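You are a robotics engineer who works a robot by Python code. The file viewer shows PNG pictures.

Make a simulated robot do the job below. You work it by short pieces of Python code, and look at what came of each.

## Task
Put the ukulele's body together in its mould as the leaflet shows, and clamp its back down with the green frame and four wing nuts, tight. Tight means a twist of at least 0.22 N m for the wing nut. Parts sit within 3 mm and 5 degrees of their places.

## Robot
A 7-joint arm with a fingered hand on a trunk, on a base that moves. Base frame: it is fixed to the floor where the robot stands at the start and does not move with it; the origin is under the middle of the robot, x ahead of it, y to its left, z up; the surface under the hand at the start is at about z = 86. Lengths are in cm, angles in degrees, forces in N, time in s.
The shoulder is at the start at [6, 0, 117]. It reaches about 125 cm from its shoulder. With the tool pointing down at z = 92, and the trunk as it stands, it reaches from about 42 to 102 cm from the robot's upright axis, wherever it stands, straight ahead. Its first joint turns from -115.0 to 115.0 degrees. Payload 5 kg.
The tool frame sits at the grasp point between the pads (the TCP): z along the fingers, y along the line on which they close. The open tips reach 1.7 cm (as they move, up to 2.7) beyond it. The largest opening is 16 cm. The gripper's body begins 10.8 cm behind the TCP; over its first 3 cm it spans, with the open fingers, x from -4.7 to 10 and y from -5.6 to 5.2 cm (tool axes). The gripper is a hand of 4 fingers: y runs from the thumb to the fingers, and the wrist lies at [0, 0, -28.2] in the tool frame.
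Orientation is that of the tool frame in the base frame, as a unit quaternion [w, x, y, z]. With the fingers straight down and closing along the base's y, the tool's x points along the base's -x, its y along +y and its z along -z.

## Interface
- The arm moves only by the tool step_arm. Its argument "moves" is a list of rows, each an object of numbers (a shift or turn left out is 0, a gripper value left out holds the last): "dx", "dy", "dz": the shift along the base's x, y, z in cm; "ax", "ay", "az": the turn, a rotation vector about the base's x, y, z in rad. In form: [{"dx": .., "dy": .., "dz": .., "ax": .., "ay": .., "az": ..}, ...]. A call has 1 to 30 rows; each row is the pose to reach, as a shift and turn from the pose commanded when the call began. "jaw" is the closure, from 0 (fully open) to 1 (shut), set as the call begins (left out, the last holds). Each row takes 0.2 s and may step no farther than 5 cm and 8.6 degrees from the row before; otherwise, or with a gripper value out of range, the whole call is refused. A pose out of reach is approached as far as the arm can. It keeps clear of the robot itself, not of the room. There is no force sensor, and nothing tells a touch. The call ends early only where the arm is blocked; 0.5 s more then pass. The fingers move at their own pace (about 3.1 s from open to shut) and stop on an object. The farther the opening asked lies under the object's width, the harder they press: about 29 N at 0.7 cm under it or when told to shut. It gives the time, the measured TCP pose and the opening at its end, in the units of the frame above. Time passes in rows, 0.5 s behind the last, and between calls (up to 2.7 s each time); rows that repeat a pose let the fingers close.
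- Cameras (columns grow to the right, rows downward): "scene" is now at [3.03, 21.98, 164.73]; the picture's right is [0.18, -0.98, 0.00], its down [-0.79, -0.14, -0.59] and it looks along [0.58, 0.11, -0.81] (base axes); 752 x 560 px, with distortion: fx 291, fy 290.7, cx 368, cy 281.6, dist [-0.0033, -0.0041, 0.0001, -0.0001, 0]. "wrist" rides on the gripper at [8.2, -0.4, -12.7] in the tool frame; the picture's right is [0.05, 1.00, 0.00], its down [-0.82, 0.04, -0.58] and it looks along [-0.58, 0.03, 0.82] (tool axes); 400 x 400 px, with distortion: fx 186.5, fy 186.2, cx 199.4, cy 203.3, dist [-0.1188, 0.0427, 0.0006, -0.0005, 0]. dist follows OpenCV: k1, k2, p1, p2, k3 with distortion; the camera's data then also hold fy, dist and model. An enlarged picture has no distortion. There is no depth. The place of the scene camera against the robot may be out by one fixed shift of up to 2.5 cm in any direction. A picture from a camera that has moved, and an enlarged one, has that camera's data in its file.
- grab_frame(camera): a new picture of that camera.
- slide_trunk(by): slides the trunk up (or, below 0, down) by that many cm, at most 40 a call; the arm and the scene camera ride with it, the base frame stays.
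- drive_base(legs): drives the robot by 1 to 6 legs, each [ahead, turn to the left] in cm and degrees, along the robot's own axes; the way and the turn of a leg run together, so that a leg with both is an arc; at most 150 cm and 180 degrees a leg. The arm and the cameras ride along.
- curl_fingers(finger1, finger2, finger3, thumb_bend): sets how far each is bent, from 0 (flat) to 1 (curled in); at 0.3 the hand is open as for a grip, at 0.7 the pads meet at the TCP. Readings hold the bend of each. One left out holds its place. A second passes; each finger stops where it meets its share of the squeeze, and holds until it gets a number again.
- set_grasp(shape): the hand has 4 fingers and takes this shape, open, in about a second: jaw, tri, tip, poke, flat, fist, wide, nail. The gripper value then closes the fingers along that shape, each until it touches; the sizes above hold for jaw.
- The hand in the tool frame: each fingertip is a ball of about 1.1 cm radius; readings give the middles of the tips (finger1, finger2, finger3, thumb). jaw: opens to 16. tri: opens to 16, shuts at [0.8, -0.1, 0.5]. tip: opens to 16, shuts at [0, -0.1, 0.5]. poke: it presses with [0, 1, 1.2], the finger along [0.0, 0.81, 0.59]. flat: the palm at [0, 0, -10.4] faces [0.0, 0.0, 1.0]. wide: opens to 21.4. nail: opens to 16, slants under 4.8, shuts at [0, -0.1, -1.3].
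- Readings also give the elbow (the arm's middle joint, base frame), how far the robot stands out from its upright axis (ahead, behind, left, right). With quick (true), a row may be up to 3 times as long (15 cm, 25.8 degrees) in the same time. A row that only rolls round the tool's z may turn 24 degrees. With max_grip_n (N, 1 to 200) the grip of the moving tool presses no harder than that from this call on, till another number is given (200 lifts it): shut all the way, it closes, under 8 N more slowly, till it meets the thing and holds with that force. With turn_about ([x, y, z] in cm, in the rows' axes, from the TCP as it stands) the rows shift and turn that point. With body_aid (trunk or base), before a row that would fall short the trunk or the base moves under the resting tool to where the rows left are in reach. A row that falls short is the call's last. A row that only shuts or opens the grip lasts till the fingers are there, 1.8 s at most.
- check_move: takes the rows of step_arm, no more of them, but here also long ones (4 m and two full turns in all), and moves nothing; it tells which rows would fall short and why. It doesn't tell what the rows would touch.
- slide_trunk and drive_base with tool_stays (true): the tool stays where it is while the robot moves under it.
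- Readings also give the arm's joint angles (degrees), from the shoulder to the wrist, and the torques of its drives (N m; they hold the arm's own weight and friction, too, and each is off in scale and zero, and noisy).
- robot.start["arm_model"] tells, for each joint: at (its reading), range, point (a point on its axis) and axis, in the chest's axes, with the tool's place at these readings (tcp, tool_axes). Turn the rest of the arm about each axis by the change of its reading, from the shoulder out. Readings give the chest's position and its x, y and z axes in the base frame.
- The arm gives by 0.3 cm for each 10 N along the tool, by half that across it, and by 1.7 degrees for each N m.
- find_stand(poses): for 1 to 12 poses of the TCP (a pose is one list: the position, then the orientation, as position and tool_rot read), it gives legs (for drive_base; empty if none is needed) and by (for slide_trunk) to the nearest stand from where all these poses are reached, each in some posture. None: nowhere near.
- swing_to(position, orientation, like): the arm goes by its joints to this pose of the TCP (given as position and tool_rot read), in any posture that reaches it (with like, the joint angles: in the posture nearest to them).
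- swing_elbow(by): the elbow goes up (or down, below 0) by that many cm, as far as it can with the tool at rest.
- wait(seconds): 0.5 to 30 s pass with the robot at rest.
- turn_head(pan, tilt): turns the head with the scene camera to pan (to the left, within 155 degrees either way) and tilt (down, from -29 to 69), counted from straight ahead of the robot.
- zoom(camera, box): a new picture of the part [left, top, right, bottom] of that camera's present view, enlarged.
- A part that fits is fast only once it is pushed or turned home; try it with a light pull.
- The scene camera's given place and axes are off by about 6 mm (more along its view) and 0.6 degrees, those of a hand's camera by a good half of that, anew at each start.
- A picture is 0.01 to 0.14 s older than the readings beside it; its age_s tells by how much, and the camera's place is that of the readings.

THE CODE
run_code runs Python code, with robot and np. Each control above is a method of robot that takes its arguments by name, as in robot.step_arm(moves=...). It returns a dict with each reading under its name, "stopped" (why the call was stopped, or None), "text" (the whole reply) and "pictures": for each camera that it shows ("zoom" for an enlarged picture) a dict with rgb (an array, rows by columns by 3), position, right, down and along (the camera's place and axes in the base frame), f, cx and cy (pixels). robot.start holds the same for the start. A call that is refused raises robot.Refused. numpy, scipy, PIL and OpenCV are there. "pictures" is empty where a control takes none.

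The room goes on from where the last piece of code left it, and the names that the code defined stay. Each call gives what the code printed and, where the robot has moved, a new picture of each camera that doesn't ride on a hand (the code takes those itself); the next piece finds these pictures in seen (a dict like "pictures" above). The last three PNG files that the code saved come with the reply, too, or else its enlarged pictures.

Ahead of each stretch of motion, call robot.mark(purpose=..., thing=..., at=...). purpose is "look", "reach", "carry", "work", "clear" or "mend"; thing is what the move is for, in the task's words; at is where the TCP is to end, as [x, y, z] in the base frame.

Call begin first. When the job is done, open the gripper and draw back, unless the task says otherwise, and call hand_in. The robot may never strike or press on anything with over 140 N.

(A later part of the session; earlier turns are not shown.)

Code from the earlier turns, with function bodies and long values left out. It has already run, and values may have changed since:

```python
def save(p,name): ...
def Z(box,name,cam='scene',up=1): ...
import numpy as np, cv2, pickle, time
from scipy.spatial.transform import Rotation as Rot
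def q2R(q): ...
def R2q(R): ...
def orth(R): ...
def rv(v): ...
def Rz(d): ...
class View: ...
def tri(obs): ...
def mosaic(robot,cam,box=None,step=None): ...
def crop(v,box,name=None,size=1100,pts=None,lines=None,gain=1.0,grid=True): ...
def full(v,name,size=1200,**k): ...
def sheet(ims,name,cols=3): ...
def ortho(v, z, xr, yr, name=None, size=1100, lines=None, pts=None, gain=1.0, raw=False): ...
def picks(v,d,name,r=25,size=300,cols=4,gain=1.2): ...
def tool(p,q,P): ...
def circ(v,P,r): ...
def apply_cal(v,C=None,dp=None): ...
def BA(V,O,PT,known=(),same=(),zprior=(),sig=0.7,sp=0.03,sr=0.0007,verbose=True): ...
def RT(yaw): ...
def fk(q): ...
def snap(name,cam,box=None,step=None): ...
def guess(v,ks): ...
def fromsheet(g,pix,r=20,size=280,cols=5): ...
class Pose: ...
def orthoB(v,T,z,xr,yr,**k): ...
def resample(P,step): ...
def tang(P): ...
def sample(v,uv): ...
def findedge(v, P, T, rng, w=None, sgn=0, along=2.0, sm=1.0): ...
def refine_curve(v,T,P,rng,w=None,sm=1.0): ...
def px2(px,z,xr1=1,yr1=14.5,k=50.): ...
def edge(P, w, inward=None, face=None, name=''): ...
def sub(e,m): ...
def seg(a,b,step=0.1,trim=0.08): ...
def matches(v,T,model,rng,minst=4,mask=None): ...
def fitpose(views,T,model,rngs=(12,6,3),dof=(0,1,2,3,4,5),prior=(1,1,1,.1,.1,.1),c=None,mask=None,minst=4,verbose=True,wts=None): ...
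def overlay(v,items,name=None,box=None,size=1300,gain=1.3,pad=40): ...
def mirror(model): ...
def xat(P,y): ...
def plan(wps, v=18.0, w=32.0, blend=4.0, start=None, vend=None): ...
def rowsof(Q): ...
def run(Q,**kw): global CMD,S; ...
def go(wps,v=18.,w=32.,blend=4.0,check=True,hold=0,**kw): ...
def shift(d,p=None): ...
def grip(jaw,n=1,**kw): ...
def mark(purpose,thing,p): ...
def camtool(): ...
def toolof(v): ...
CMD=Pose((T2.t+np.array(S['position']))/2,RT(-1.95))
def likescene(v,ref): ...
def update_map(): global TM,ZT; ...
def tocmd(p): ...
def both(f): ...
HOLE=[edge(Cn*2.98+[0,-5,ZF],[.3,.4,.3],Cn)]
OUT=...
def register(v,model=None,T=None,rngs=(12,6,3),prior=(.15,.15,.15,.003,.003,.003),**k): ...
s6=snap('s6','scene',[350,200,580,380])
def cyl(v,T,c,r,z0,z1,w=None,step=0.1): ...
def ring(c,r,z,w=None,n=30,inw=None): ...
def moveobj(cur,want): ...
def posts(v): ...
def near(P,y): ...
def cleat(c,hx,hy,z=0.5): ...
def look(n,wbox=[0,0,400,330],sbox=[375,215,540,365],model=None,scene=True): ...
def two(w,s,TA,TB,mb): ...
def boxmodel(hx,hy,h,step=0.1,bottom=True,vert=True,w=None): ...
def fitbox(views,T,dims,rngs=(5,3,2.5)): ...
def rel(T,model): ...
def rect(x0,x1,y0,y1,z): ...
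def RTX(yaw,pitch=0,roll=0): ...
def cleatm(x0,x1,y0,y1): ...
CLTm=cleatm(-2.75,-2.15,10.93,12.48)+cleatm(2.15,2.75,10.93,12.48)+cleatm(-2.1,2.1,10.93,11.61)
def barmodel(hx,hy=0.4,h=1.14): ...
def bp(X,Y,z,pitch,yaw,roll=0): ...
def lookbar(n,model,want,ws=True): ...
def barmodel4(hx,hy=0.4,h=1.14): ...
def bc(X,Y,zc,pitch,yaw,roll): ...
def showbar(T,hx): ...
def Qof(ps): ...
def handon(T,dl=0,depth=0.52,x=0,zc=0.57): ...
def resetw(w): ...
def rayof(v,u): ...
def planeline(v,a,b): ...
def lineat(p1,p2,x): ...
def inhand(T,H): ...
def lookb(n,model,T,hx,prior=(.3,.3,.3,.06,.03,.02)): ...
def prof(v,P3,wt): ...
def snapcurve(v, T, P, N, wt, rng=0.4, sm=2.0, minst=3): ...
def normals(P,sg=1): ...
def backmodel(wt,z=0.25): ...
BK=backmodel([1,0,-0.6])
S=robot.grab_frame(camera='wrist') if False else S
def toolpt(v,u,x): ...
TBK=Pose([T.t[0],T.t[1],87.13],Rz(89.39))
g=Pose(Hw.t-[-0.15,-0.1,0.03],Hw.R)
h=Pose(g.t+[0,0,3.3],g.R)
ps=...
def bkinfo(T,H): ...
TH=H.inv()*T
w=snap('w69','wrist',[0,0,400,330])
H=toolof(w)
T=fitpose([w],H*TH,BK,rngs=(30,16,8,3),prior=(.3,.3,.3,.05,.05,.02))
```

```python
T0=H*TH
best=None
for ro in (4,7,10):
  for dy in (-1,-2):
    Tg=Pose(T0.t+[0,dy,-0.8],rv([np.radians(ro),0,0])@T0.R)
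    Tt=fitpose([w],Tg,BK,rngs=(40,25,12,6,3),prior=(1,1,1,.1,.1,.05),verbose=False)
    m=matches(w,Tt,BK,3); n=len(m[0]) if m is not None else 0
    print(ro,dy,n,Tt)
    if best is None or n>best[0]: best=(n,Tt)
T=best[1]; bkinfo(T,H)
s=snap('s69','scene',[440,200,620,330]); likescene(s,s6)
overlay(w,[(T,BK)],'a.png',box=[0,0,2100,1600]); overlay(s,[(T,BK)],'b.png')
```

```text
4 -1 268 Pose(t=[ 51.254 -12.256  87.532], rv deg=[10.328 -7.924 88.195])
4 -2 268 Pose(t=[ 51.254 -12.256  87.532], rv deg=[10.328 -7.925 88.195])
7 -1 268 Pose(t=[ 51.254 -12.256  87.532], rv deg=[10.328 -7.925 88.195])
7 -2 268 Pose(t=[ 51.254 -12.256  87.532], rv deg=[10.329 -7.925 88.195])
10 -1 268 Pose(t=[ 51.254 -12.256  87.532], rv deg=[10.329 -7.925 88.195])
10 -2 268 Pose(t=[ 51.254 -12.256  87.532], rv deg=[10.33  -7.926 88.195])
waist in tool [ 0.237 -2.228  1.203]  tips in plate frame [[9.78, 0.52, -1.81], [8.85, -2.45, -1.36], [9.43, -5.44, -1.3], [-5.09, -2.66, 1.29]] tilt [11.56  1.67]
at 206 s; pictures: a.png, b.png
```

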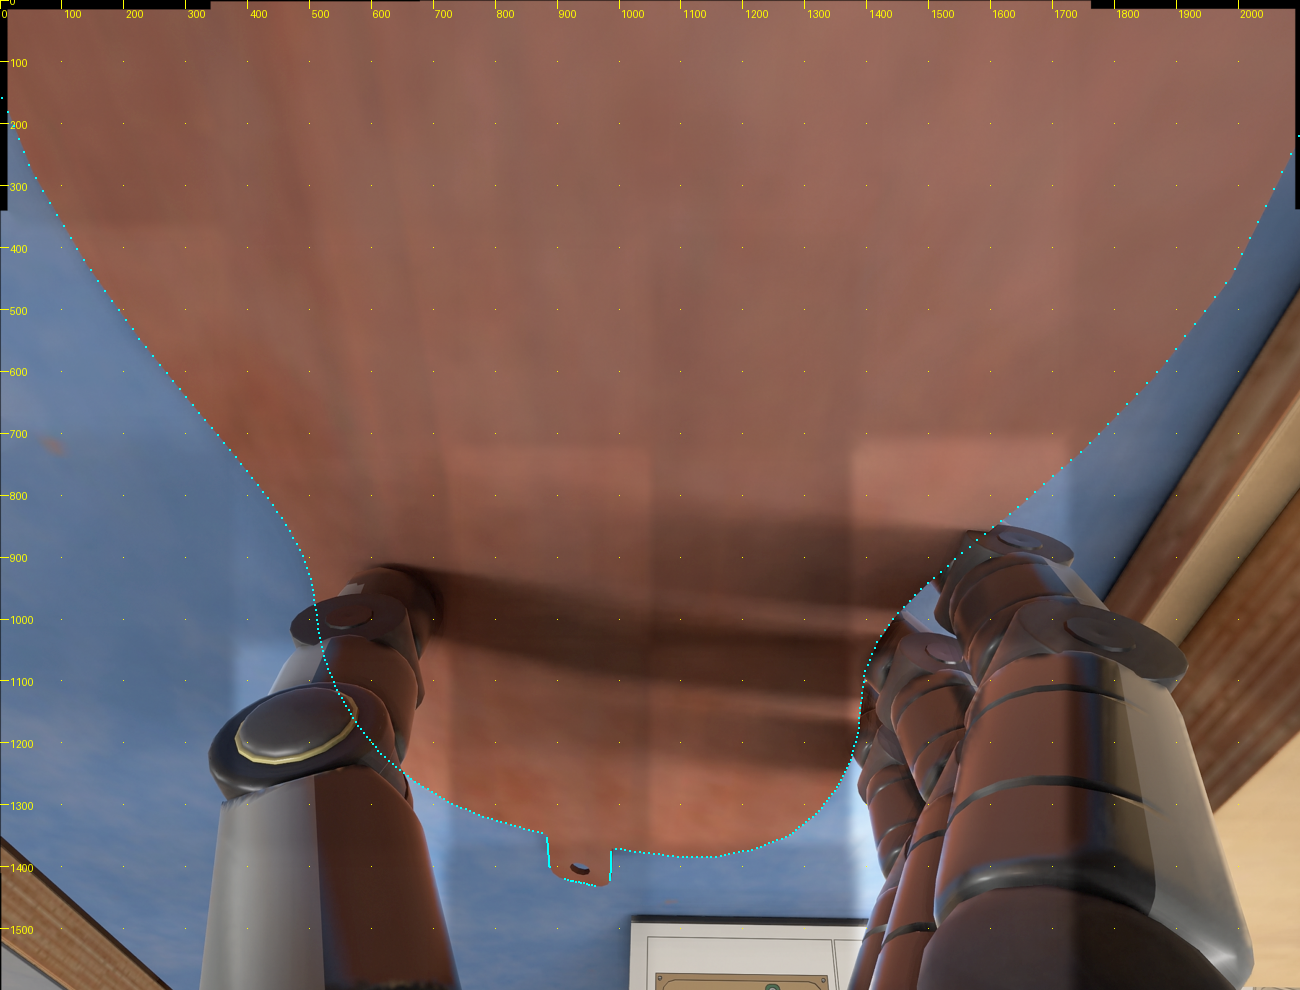

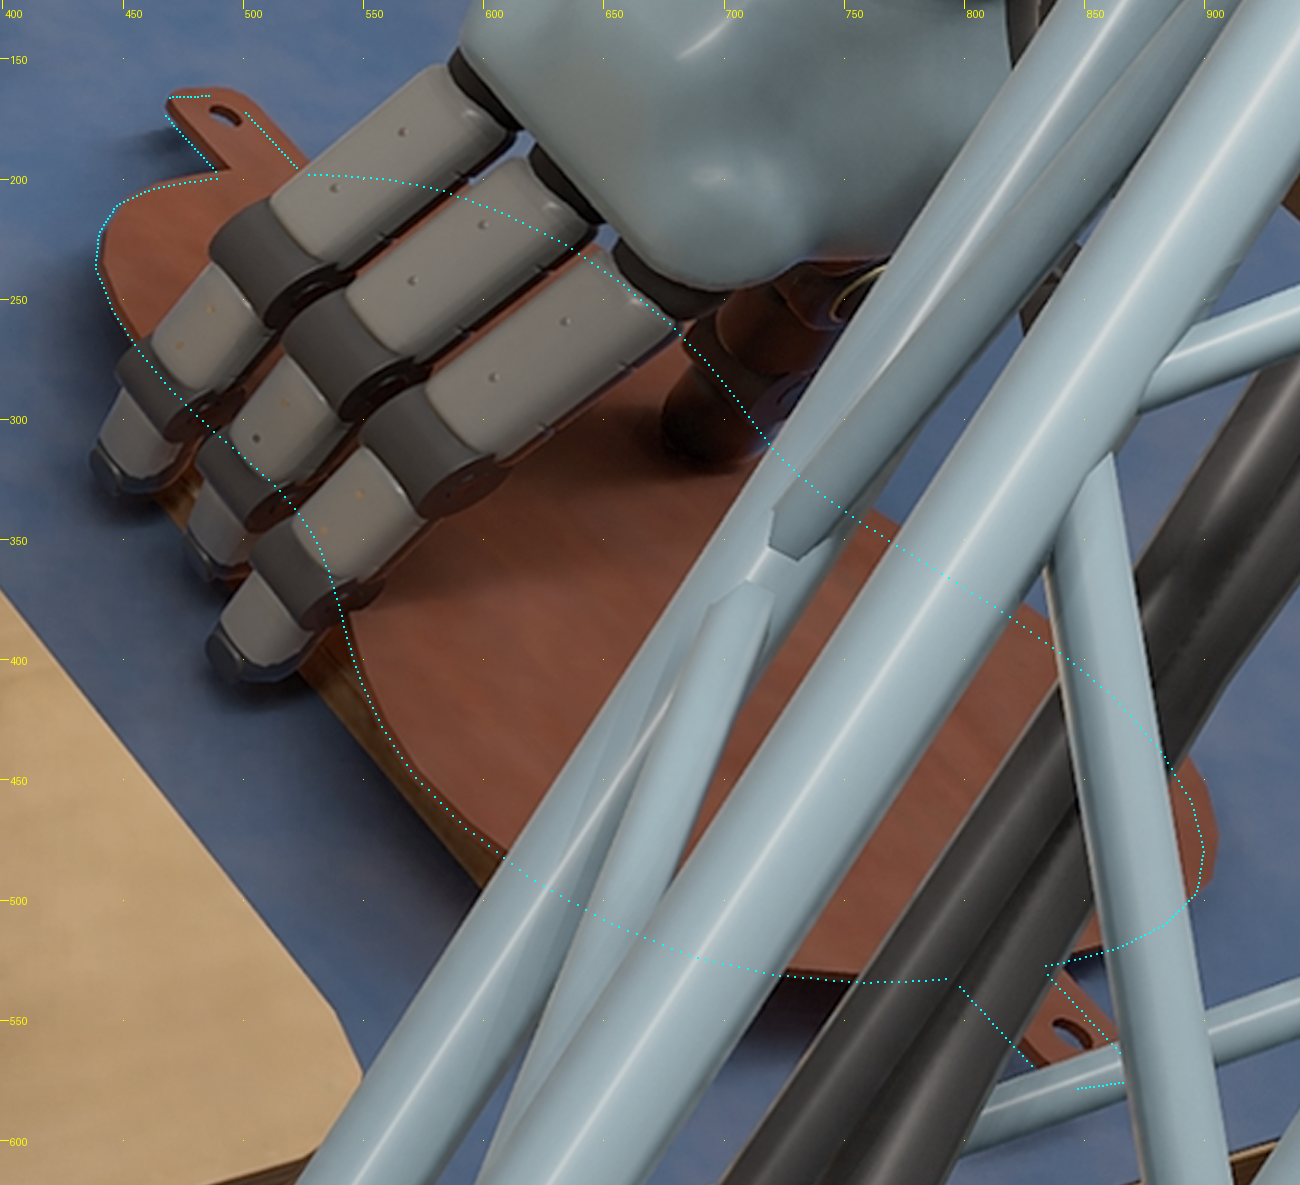

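```python
print([s.onz(np.array(u,float),z).round(2) for u,z in (((600,495),85.9),((600,483),87.13),((470,330),85.9),((530,420),85.9))])
mark('mend','back',shift([0,0,4]))
S=robot.curl_fingers(finger1=0.22,finger2=0.25,finger3=0.25); print(S['fingertips'],S['position'],S['joint torques'])
w=snap('w70','wrist',[0,0,400,330]); resetw(w); H=Pose(np.array(S['position']),q2R(S['tool_rot'])); C=H*camtool(); w.pos=C.t; w.R=C.R.T
T=fitpose([w],T,BK,rngs=(40,25,12,6,3),prior=(1,1,1,.1,.1,.05)); bkinfo(T,H)
overlay(w,[(T,BK)],'a.png',box=[0,300,2100,1600],size=1000)
```

```text
[array([43.94, -4.48, 85.9 ]), array([44.05, -3.86, 87.13]), array([57.08, -4.91, 85.9 ]), array([49.86, -4.05, 85.9 ])]
[[2.99, 9.79, 0.54], [0.02, 8.47, 0.96], [-2.93, 8.86, 0.83], [-0.01, -7.61, 1.02]] [53.96, -10.14, 89.16] [-1.65, -33.36, 2.83, -7.41, 0.09, 0.64, 0.16]
Pose(t=[ 51.357 -12.374  87.636], rv deg=[ 6.662 -6.468 88.1  ]) sd [0.009 0.009 0.004 0.082 0.026 0.036] [(284, 280, 0.07)]
waist in tool [ 0.24  -2.326  1.402]  tips in plate frame [[12.04, 0.63, -0.91], [10.75, -2.38, -1.0], [11.23, -5.32, -0.8], [-5.16, -2.74, 1.28]] tilt [8.36 0.25]
at 207 s; pictures: scene, a.png
```

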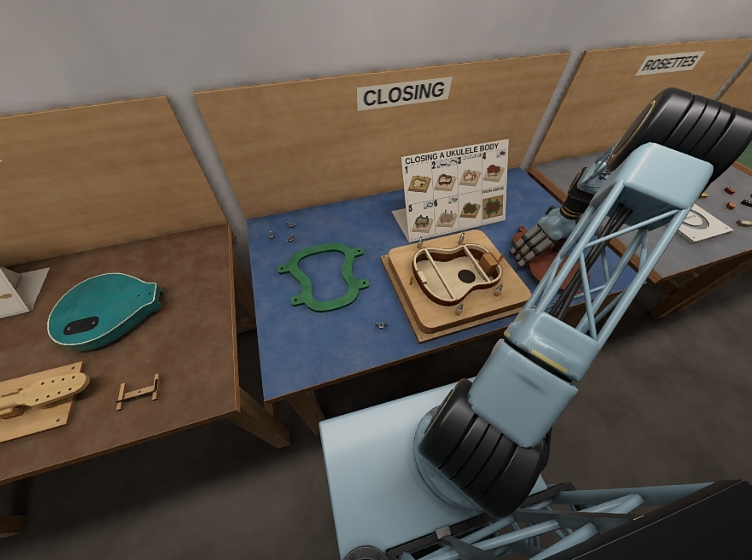

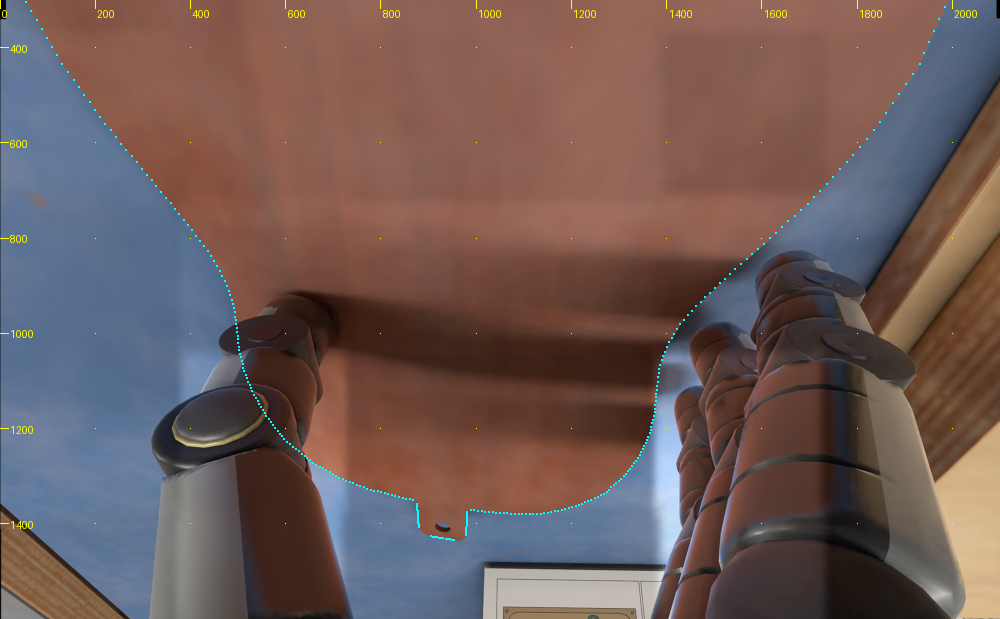

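```python
hov=Pose([37.5,-12.0,95.0],RT(-1.5))
mark('mend','back',hov)
run(Qof([shift([0,0,z]) for z in (0.4,0.9,1.5,2.3,3.5)]+[Pose(CMD.t+(hov.t-CMD.t)*[u,u,0]+[0,0,3.5+(hov.t[2]-CMD.t[2]-3.5)*min(1,u*2)],Rot.from_matrix([CMD.R,hov.R]).mean([1-u+1e-9,u]).as_matrix()) for u in (0.08,0.25,0.47,0.7,0.9,1)]))
S=robot.set_grasp(shape='nail'); print(S['fingertips'])
w=snap('w71','wrist',[0,0,400,330]); resetw(w); H=toolof(w)
T=fitpose([w],Pose([51.36,-12.35,87.13],Rz(88.3)),BK,rngs=(40,25,12,6,3),prior=(1,1,1,.1,.1,.05)); bkinfo(T,H)
s=snap('s71','scene',[440,200,640,330]); likescene(s,s6)
overlay(w,[(T,BK)],'a.png',box=[0,0,2100,1600]); overlay(s,[(T,BK)],'b.png',size=900)
```

```text
t 209.5 rows 11 cmd [ 37.5 -12.   95. ] read-cmd [-0.02 -0.26  0.06] [ 0.223 -0.461  0.01 ] gap 16.28 q [65.6, 40.4, 4.7, 93.7, -3.7, 46.0, -149.8] 
[[2.97, 12.29, -1.27], [0.04, 8.99, 0.6], [-2.97, 12.3, -1.27], [-0.03, -9.15, 0.4]]
Pose(t=[ 51.272 -12.265  87.107], rv deg=[ 0.048  0.184 88.48 ]) sd [0.006 0.005 0.008 0.049 0.034 0.023] [(494, 494, 0.1)]
waist in tool [-16.301   0.285   7.874]  tips in plate frame [[11.99, 16.91, 9.21], [8.7, 13.97, 7.35], [12.0, 10.97, 9.24], [-9.45, 13.91, 7.5]] tilt [-0.09  0.15]
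at 210 s; pictures: scene, a.png, b.png
```

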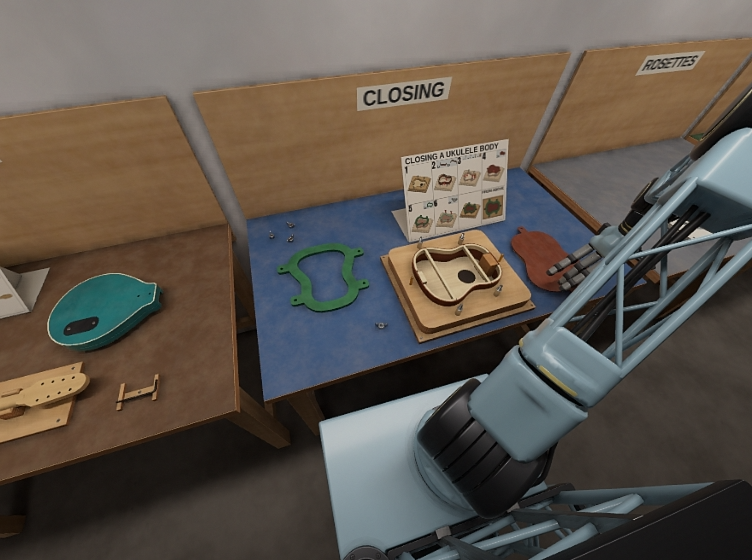

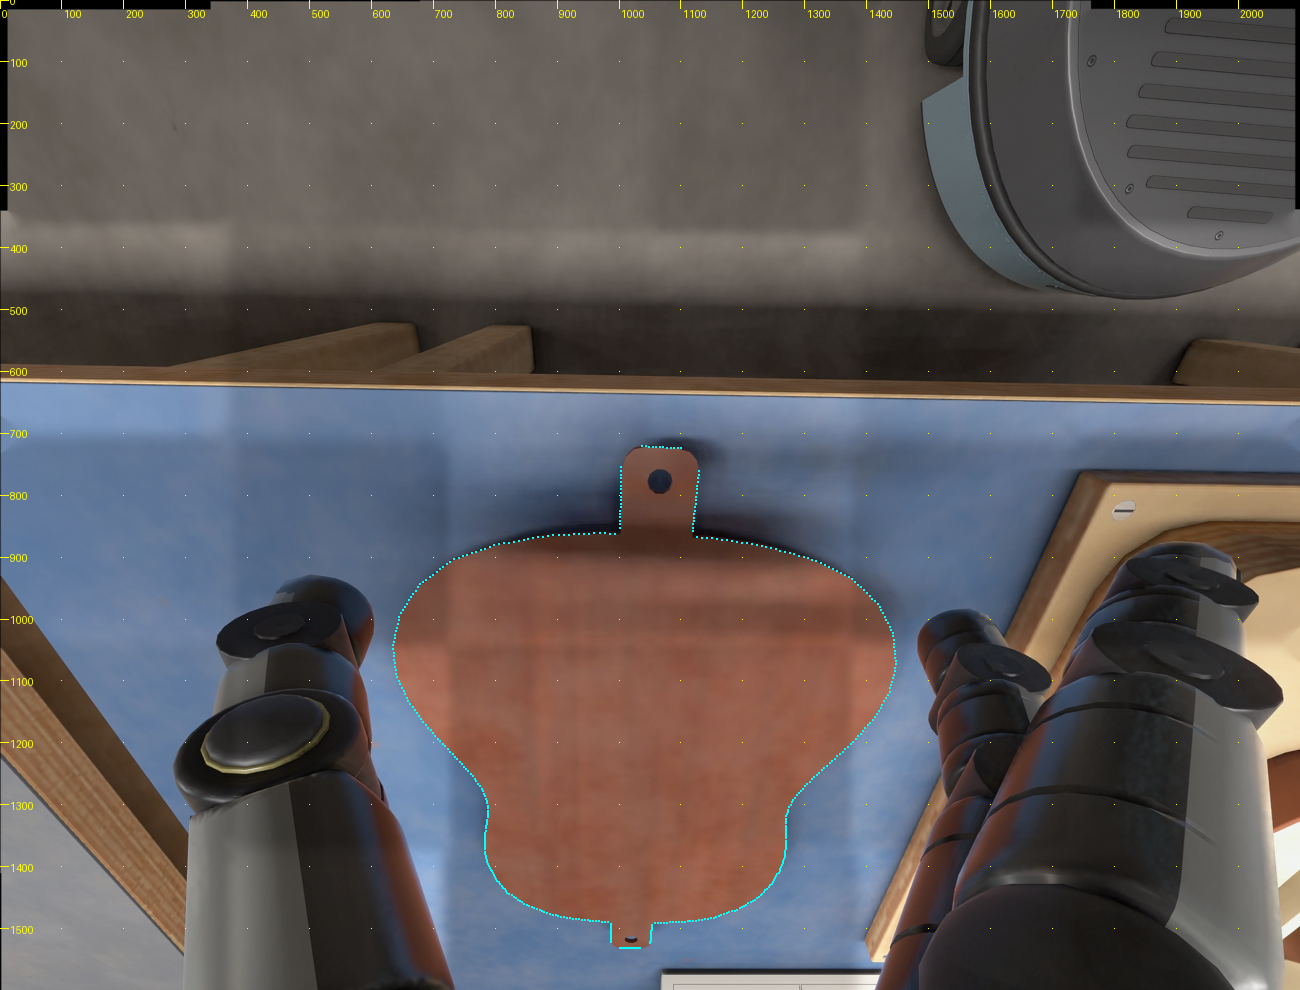

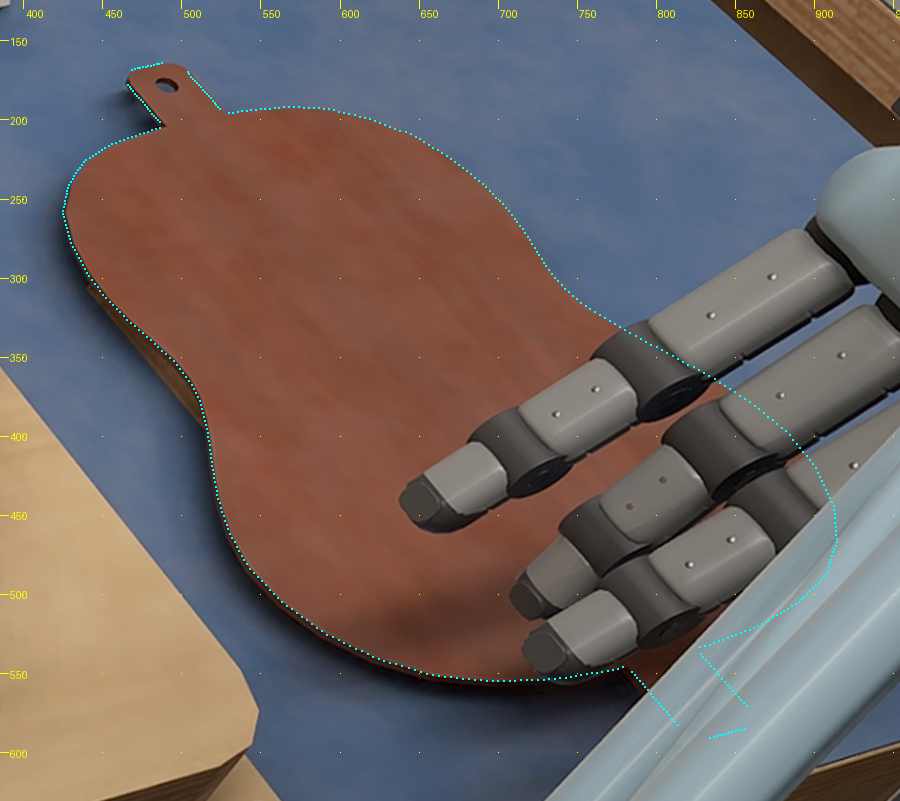

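```python
TBK=T
yw=np.degrees(np.arctan2(T.R[1,0],T.R[0,0]))-90
Rw=RTX(yw,0,-4)
Hw=Pose(T([0,15.5,0.0])-Rw@[0,-0.2,-0.22],Rw); g=moveobj(H,Hw); print(Hw,g)
h=Pose(g.t+[0,0,3.2],g.R)
mark('reach','back',g)
ps=[Pose(CMD.t+(h.t-CMD.t)*u,Rot.from_matrix([CMD.R,h.R]).mean([1-u+1e-9,u]).as_matrix()) for u in np.linspace(0,1,14)[1:]]
run(Qof(ps),jaw=0.75); print(S['fingertips'])
assert S['finger_gap']<4.4
go([g],v=5)
w=snap('w72','wrist',[0,60,400,330]); resetw(w); H=toolof(w)
T=fitpose([w],TBK,BK,rngs=(20,12,6,3),prior=(.3,.3,.3,.005,.005,.01)); print('tab in tool',H.inv()(T([[0,15.5,0],[1.41,15.5,0],[-1.41,15.5,0]])).round(2),S['fingertips'])
overlay(w,[(T,BK)],'a.png',box=[w.cx-450,w.cy-350,w.cx+450,w.cy+300],gain=1.8)
```

```text
Pose(t=[ 35.783 -11.639  86.941], rv deg=[  2.386 179.822   6.28 ]) Pose(t=[ 35.931 -11.455  86.887], rv deg=[  -2.298 -179.819   -6.189])
t 213.5 rows 13 cmd [ 35.931 -11.455  90.087] read-cmd [-0.281  0.025 -0.087] [-0.39  -0.16  -0.262] gap 3.82 q [66.9, 44.5, 4.5, 93.8, -2.2, 45.1, -152.3] 
[[2.97, 12.09, -1.14], [-0.01, 2.67, -1.28], [-2.98, 11.95, -1.14], [-0.05, -3.42, -1.4]]
t 215.1 rows 6 cmd [ 35.931 -11.455  86.887] read-cmd [-0.191 -0.105  0.073] [-0.39  -0.16  -0.262] gap 3.96 q [67.0, 47.0, 4.5, 93.7, -2.6, 42.6, -152.1] 
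Pose(t=[ 51.442 -12.279  87.175], rv deg=[ 0.136 -0.171 88.504]) sd [0.026 0.01  0.021 0.1   0.101 0.04 ] [(138, 134, 0.11)]
tab in tool [[-0.26 -0.3  -0.21]
 [-0.26  1.11 -0.13]
 [-0.27 -1.71 -0.3 ]] [[2.99, 12.49, -1.47], [0.02, 3.1, -1.23], [-3.02, 12.27, -1.32], [-0.04, -3.31, -1.34]]
at 215 s; pictures: scene, a.png
```

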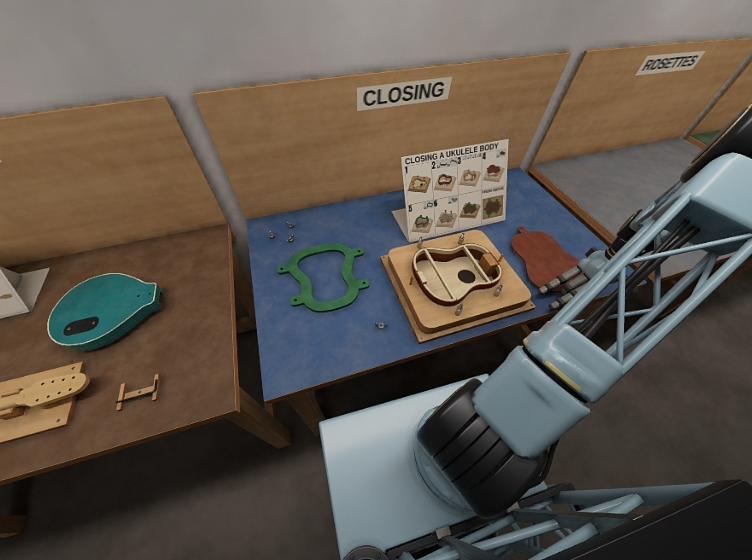

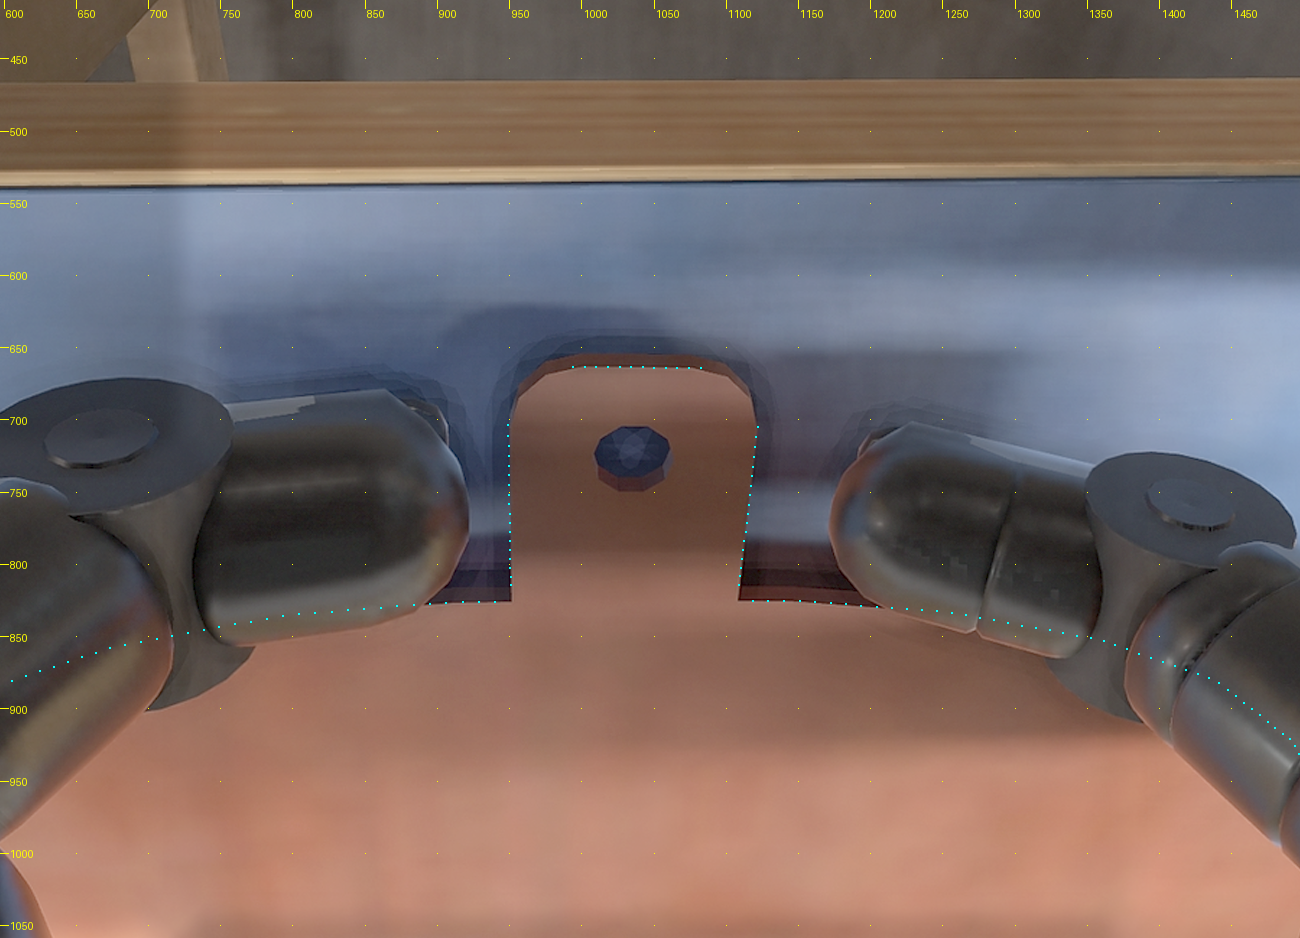

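```python
go([shift([0.3,-0.08,0])],v=2)
grip(1.0,8,max_grip_n=7)
w=snap('w73','wrist',[0,60,400,330]); resetw(w); H=toolof(w)
def tabinfo(T,H):
    print('tab in tool',H.inv()(T([[0,15.5,0],[1.41,15.5,0],[-1.41,15.5,0]])).round(2).tolist(),'tips in plate',(T.inv()*H)(np.array(S['fingertips'])).round(2).tolist(),'slopes X,Y',np.degrees(np.arcsin(T.R[2,:2])).round(2))
T=fitpose([w],T,BK,rngs=(20,12,6,3),prior=(.3,.3,.3,.03,.03,.03)); tabinfo(T,H)
overlay(w,[(T,BK)],'a.png',box=[w.cx-450,w.cy-350,w.cx+450,w.cy+300],gain=1.8); overlay(w,[(T,BK)],'b.png',box=[0,200,2100,1420])
```

```text
t 215.7 rows 1 cmd [ 36.231 -11.535  86.887] read-cmd [-0.251 -0.095 -0.067] [-0.39  -0.16  -0.262] gap 3.96 q [66.7, 47.2, 4.5, 93.3, -2.6, 42.8, -151.9] 
t 218.4 rows 8 cmd [ 36.231 -11.535  86.887] read-cmd [-0.251 -0.105 -0.047] [-0.39  -0.16  -0.262] gap 1.92 q [66.7, 47.2, 4.5, 93.3, -2.6, 42.8, -151.9] 
tips [[2.97, 10.58, -0.13], [-0.03, 1.89, -1.21], [-3.0, 10.72, -0.25], [-0.02, -2.33, -1.4]] bend [0.18, 0.71, 0.17, 0.54]
Pose(t=[ 51.337 -12.272  87.169], rv deg=[-0.38  -1.062 88.576]) sd [0.055 0.022 0.096 0.487 0.266 0.067] [(72, 71, 0.05)]
tab in tool [[0.11, -0.26, -0.02], [0.12, 1.15, 0.06], [0.11, -1.66, -0.1]] tips in plate [[10.82, 18.31, 0.78], [2.07, 15.33, 1.31], [10.94, 12.34, 0.81], [-2.15, 15.35, 1.25]] slopes X,Y [ 0.45 -0.92]
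at 218 s; pictures: scene, a.png, b.png
```

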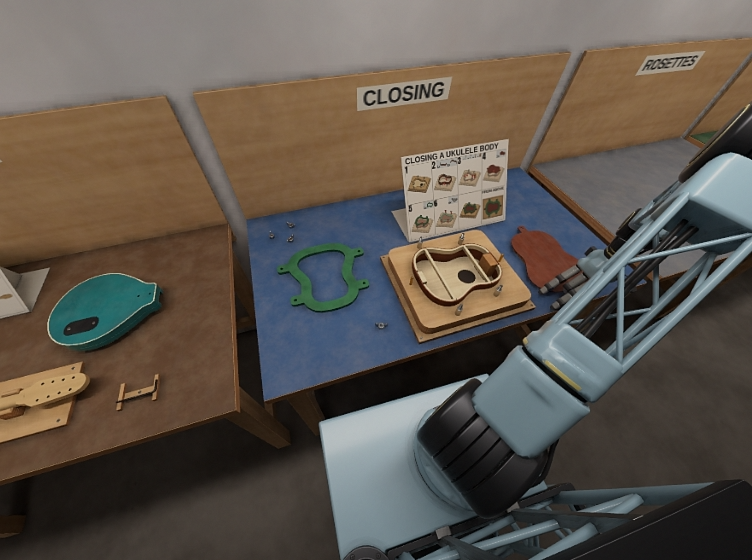

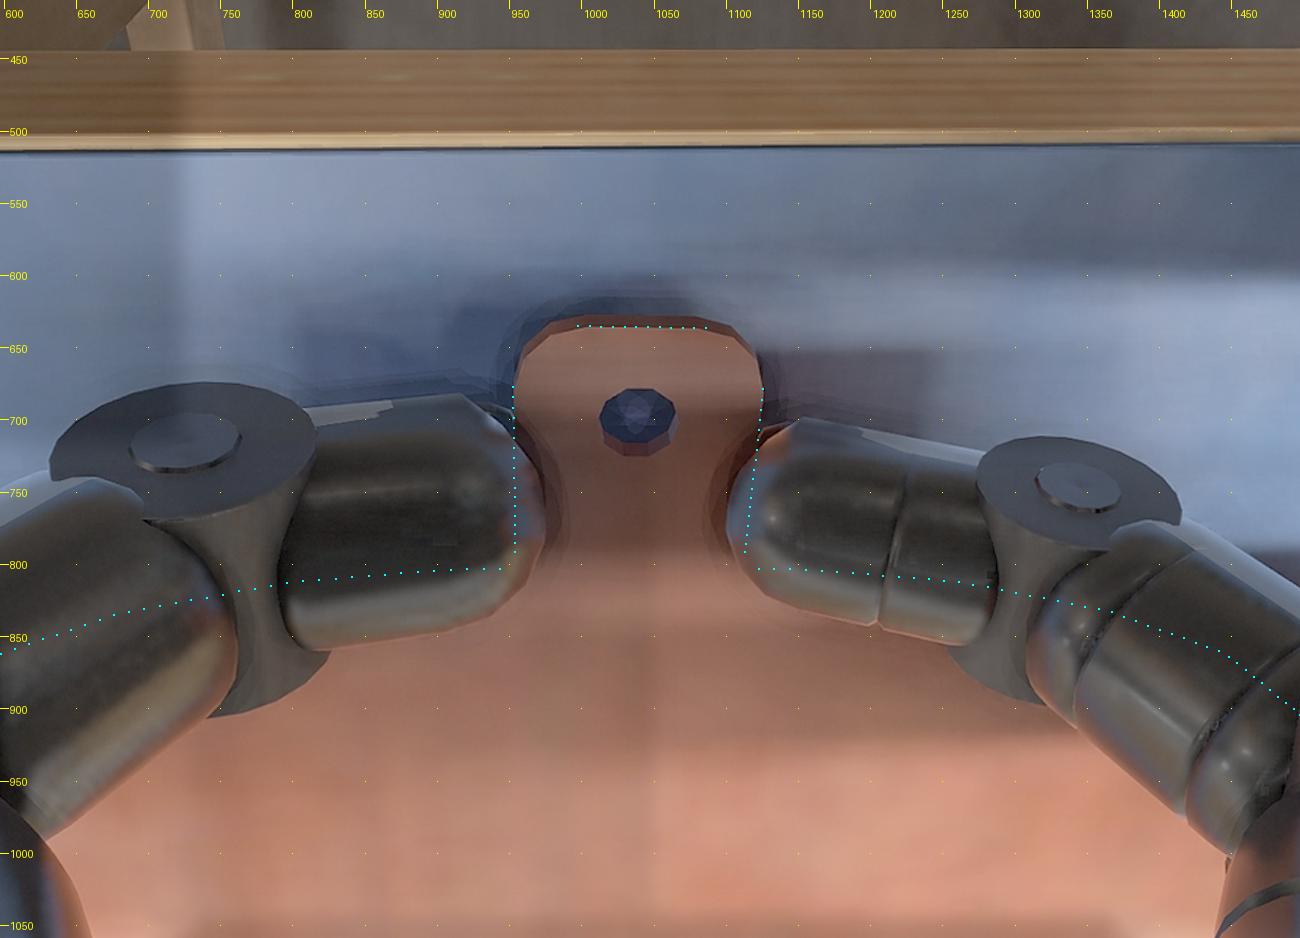

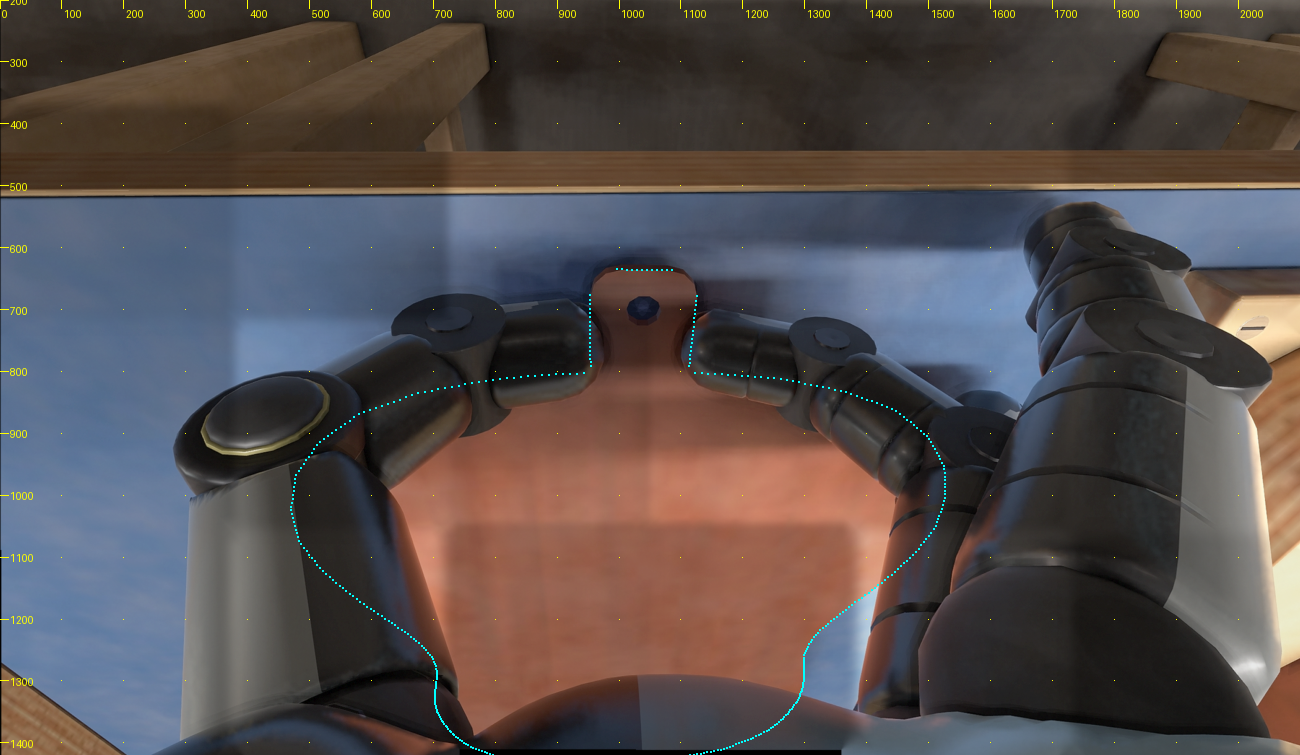

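```python
grip(1.0,5,max_grip_n=200)
w=snap('w74','wrist',[0,60,400,330]); resetw(w); H=toolof(w)
s=snap('s74','scene',[440,200,640,330]); likescene(s,s6)
register(s,HOLE+OUT+CLTm+posts(s),rngs=(6,3),prior=(.1,.1,.1,.001,.001,.001))
T=fitpose([w,s],T,BK,rngs=(20,12,6,3),prior=(.3,.3,.3,.03,.03,.03)); tabinfo(T,H)
overlay(w,[(T,BK)],'a.png',box=[w.cx-450,w.cy-350,w.cx+450,w.cy+300],gain=1.8); overlay(s,[(T,BK)],'b.png')
```

```text
t 219.7 rows 5 cmd [ 36.231 -11.535  86.887] read-cmd [-0.251 -0.105 -0.047] [-0.39  -0.16  -0.262] gap 1.91 q [66.7, 47.2, 4.5, 93.3, -2.6, 42.8, -151.9] 
tips [[2.98, 11.77, -0.86], [-0.03, 1.89, -1.21], [-2.96, 11.56, -0.77], [-0.02, -2.33, -1.4]] bend [0.07, 0.71, 0.09, 0.54]
Pose(t=[52.288 24.722 87.683], rv deg=[0.03  0.007 0.254]) sd [0.041 0.049 0.057 0.032 0.031 0.023] [(502, 456, 0.14)]
  cam corr [ 0.005  0.041 -0.005] [-0.03  -0.007 -0.01 ]
Pose(t=[ 51.256 -12.285  87.279], rv deg=[-0.683 -0.674 88.387]) sd [0.01  0.007 0.008 0.041 0.043 0.05 ] [(71, 62, 0.27), (334, 334, 0.09)]
tab in tool [[0.19, -0.21, -0.14], [0.19, 1.19, -0.05], [0.19, -1.62, -0.23]] tips in plate [[11.91, 18.27, 1.54], [2.03, 15.26, 1.2], [11.71, 12.33, 1.35], [-2.19, 15.27, 1.11]] slopes X,Y [ 0.01 -0.87]
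at 220 s; pictures: scene, a.png, b.png
```

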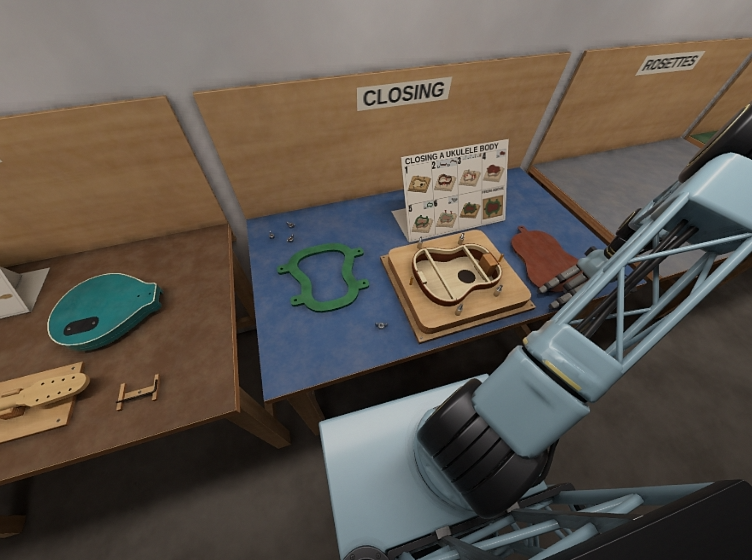

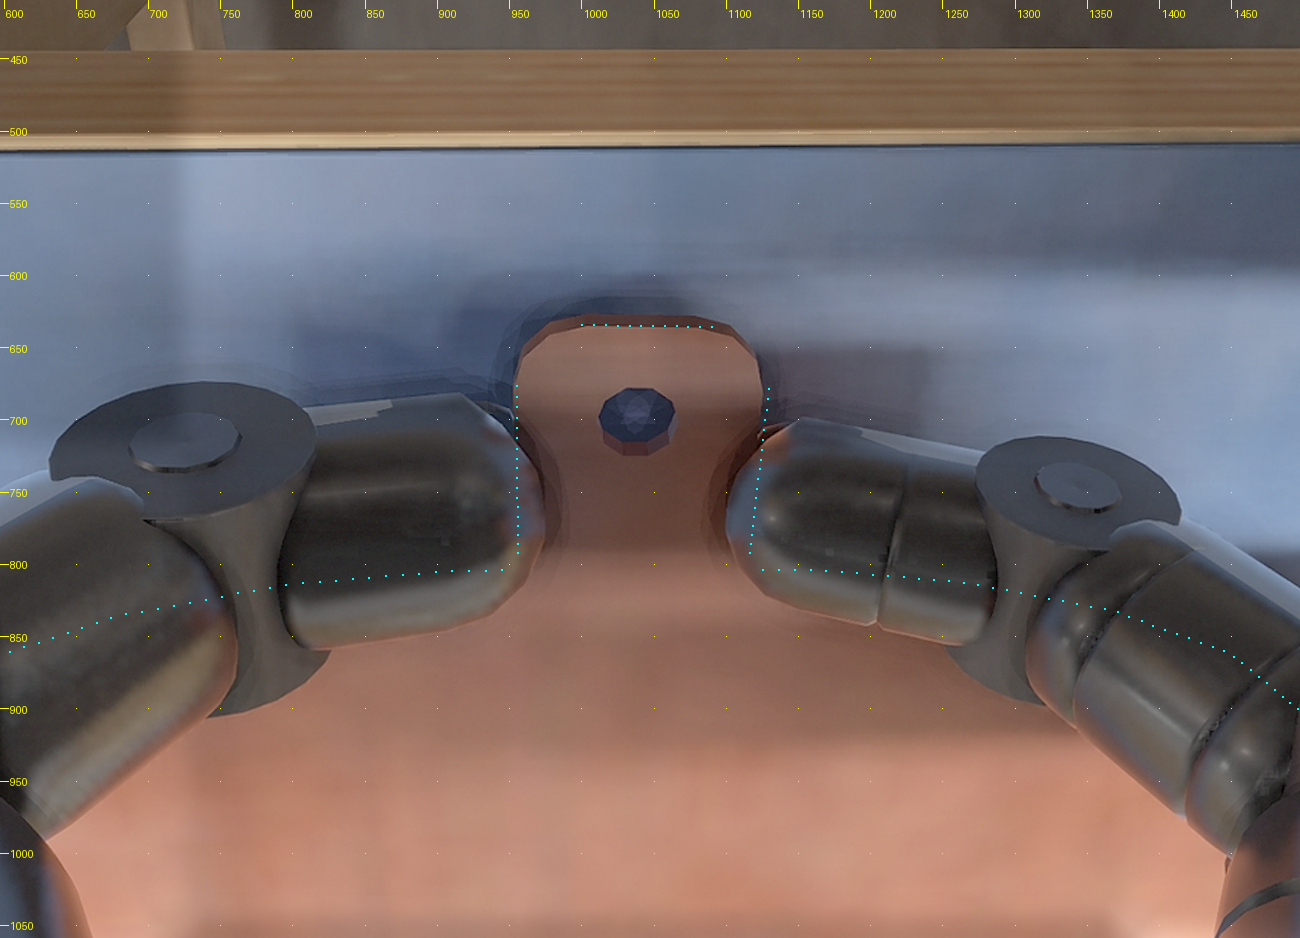

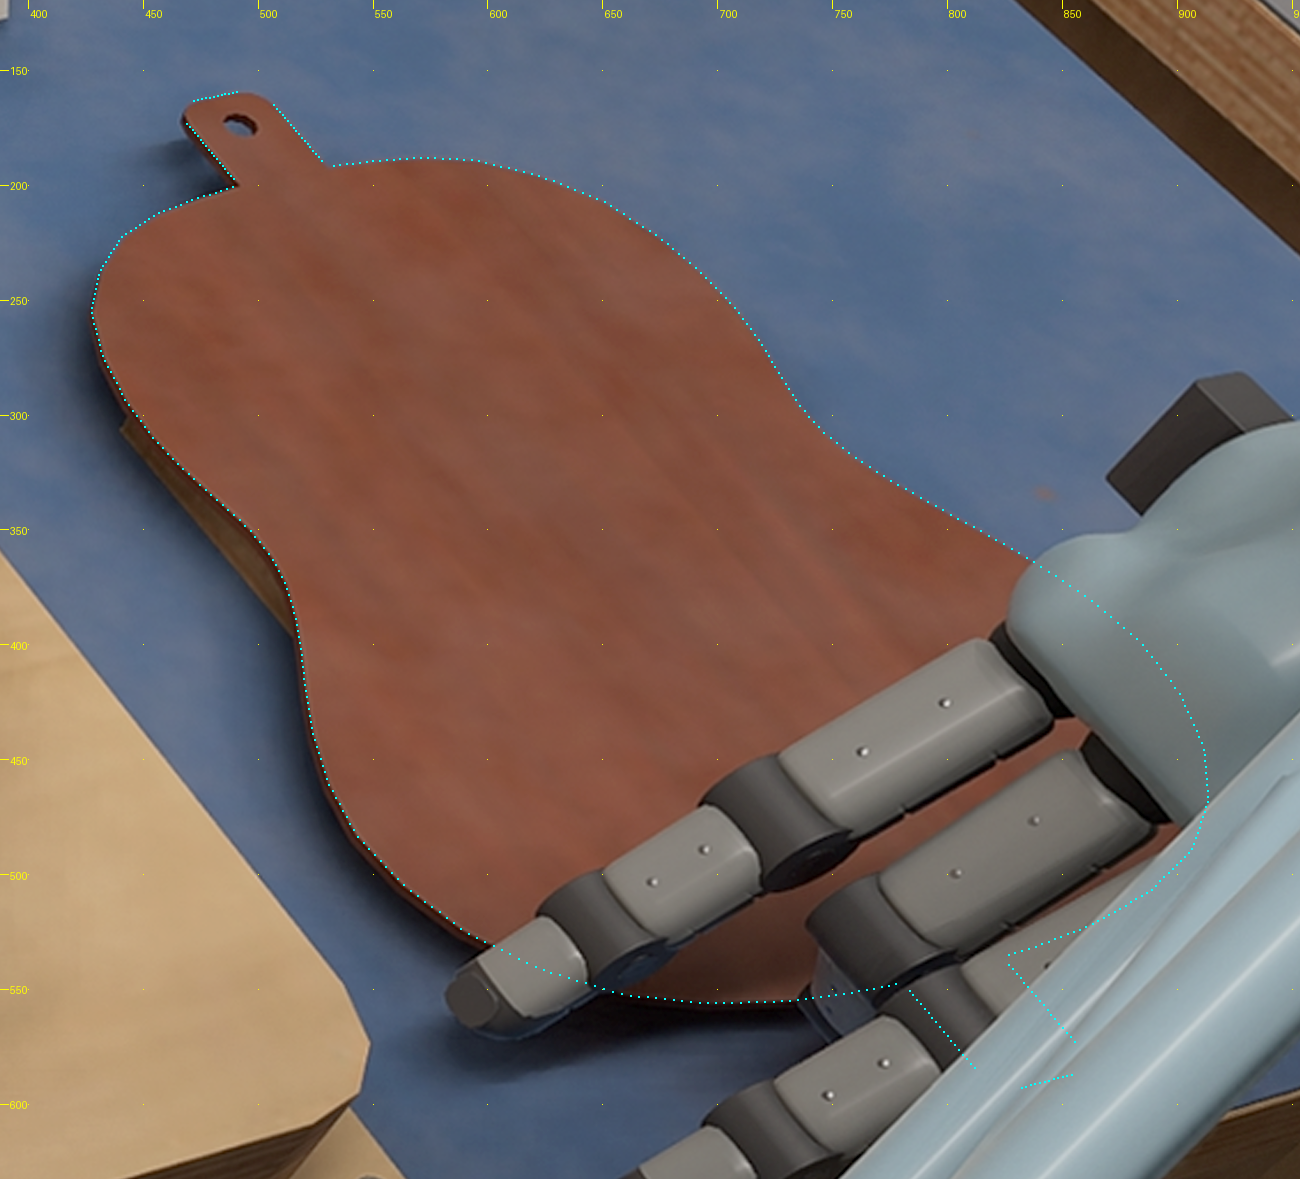

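```python
TH=H.inv()*T
mark('carry','back',shift([0,0,2]))
run(Qof([shift([0,0,z]) for z in (0.2,0.5,0.9,1.3,1.7,2.0)])); print(S['fingertips'])
def lookbk(n,T0,box=[440,200,640,330],model=BK,sl=(0,3,5)):
    w=snap('w%d'%n,'wrist',[0,60,400,330]); resetw(w); H=toolof(w)
    s=snap('s%d'%n,'scene',box); likescene(s,s6)
    register(s,HOLE+OUT+CLTm+posts(s),rngs=(6,3),prior=(.1,.1,.1,.001,.001,.001),verbose=False)
    best=None
    for a in sl:
        Tg=H*T0*Pose([0,15.4,0],np.eye(3))*Pose([0,0,0],rv([np.radians(a),0,0]))*Pose([0,-15.4,0],np.eye(3))
        Tt=fitpose([w,s],Tg,model,rngs=(30,16,8,3),prior=(1,1,1,.1,.1,.05),verbose=False)
        m=matches(s,Tt,model,2); k=len(m[0]) if m is not None else 0
        if best is None or k>best[0]: best=(k,Tt)
    T=fitpose([w,s],best[1],model,rngs=(4,3),prior=(1,1,1,.1,.1,.05)); tabinfo(T,H)
    overlay(w,[(T,model)],'a.png',box=[w.cx-450,w.cy-350,w.cx+450,w.cy+300],gain=1.8,size=900); overlay(s,[(T,model)],'b.png',size=1000)
    return w,s,T,H
w,s,T,H=lookbk(75,TH)
```

```text
t 221.3 rows 6 cmd [ 36.231 -11.535  88.887] read-cmd [-0.041 -0.045  0.043] [ 0.07  -0.056 -0.144] gap 1.8 q [67.0, 45.8, 4.9, 92.9, -2.6, 45.1, -151.9] 
[[3.03, 11.15, -0.38], [0.01, 1.82, -1.25], [-3.05, 11.08, -0.37], [-0.03, -2.51, -1.24]]
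  cam corr [-0.006  0.036 -0.004] [-0.03  -0.01  -0.008]
Pose(t=[ 51.199 -12.306  88.314], rv deg=[ 3.51   0.714 88.444]) sd [0.01  0.006 0.007 0.038 0.04  0.039] [(102, 99, 0.1), (329, 313, 0.1)]
tab in tool [[0.34, -0.3, -0.11], [0.34, 1.11, -0.05], [0.34, -1.71, -0.16]] tips in plate [[11.43, 18.23, 0.59], [2.08, 15.23, 1.24], [11.37, 12.15, 0.86], [-2.25, 15.18, 1.06]] slopes X,Y [1.75 2.72]
at 221 s; pictures: scene, a.png, b.png
```

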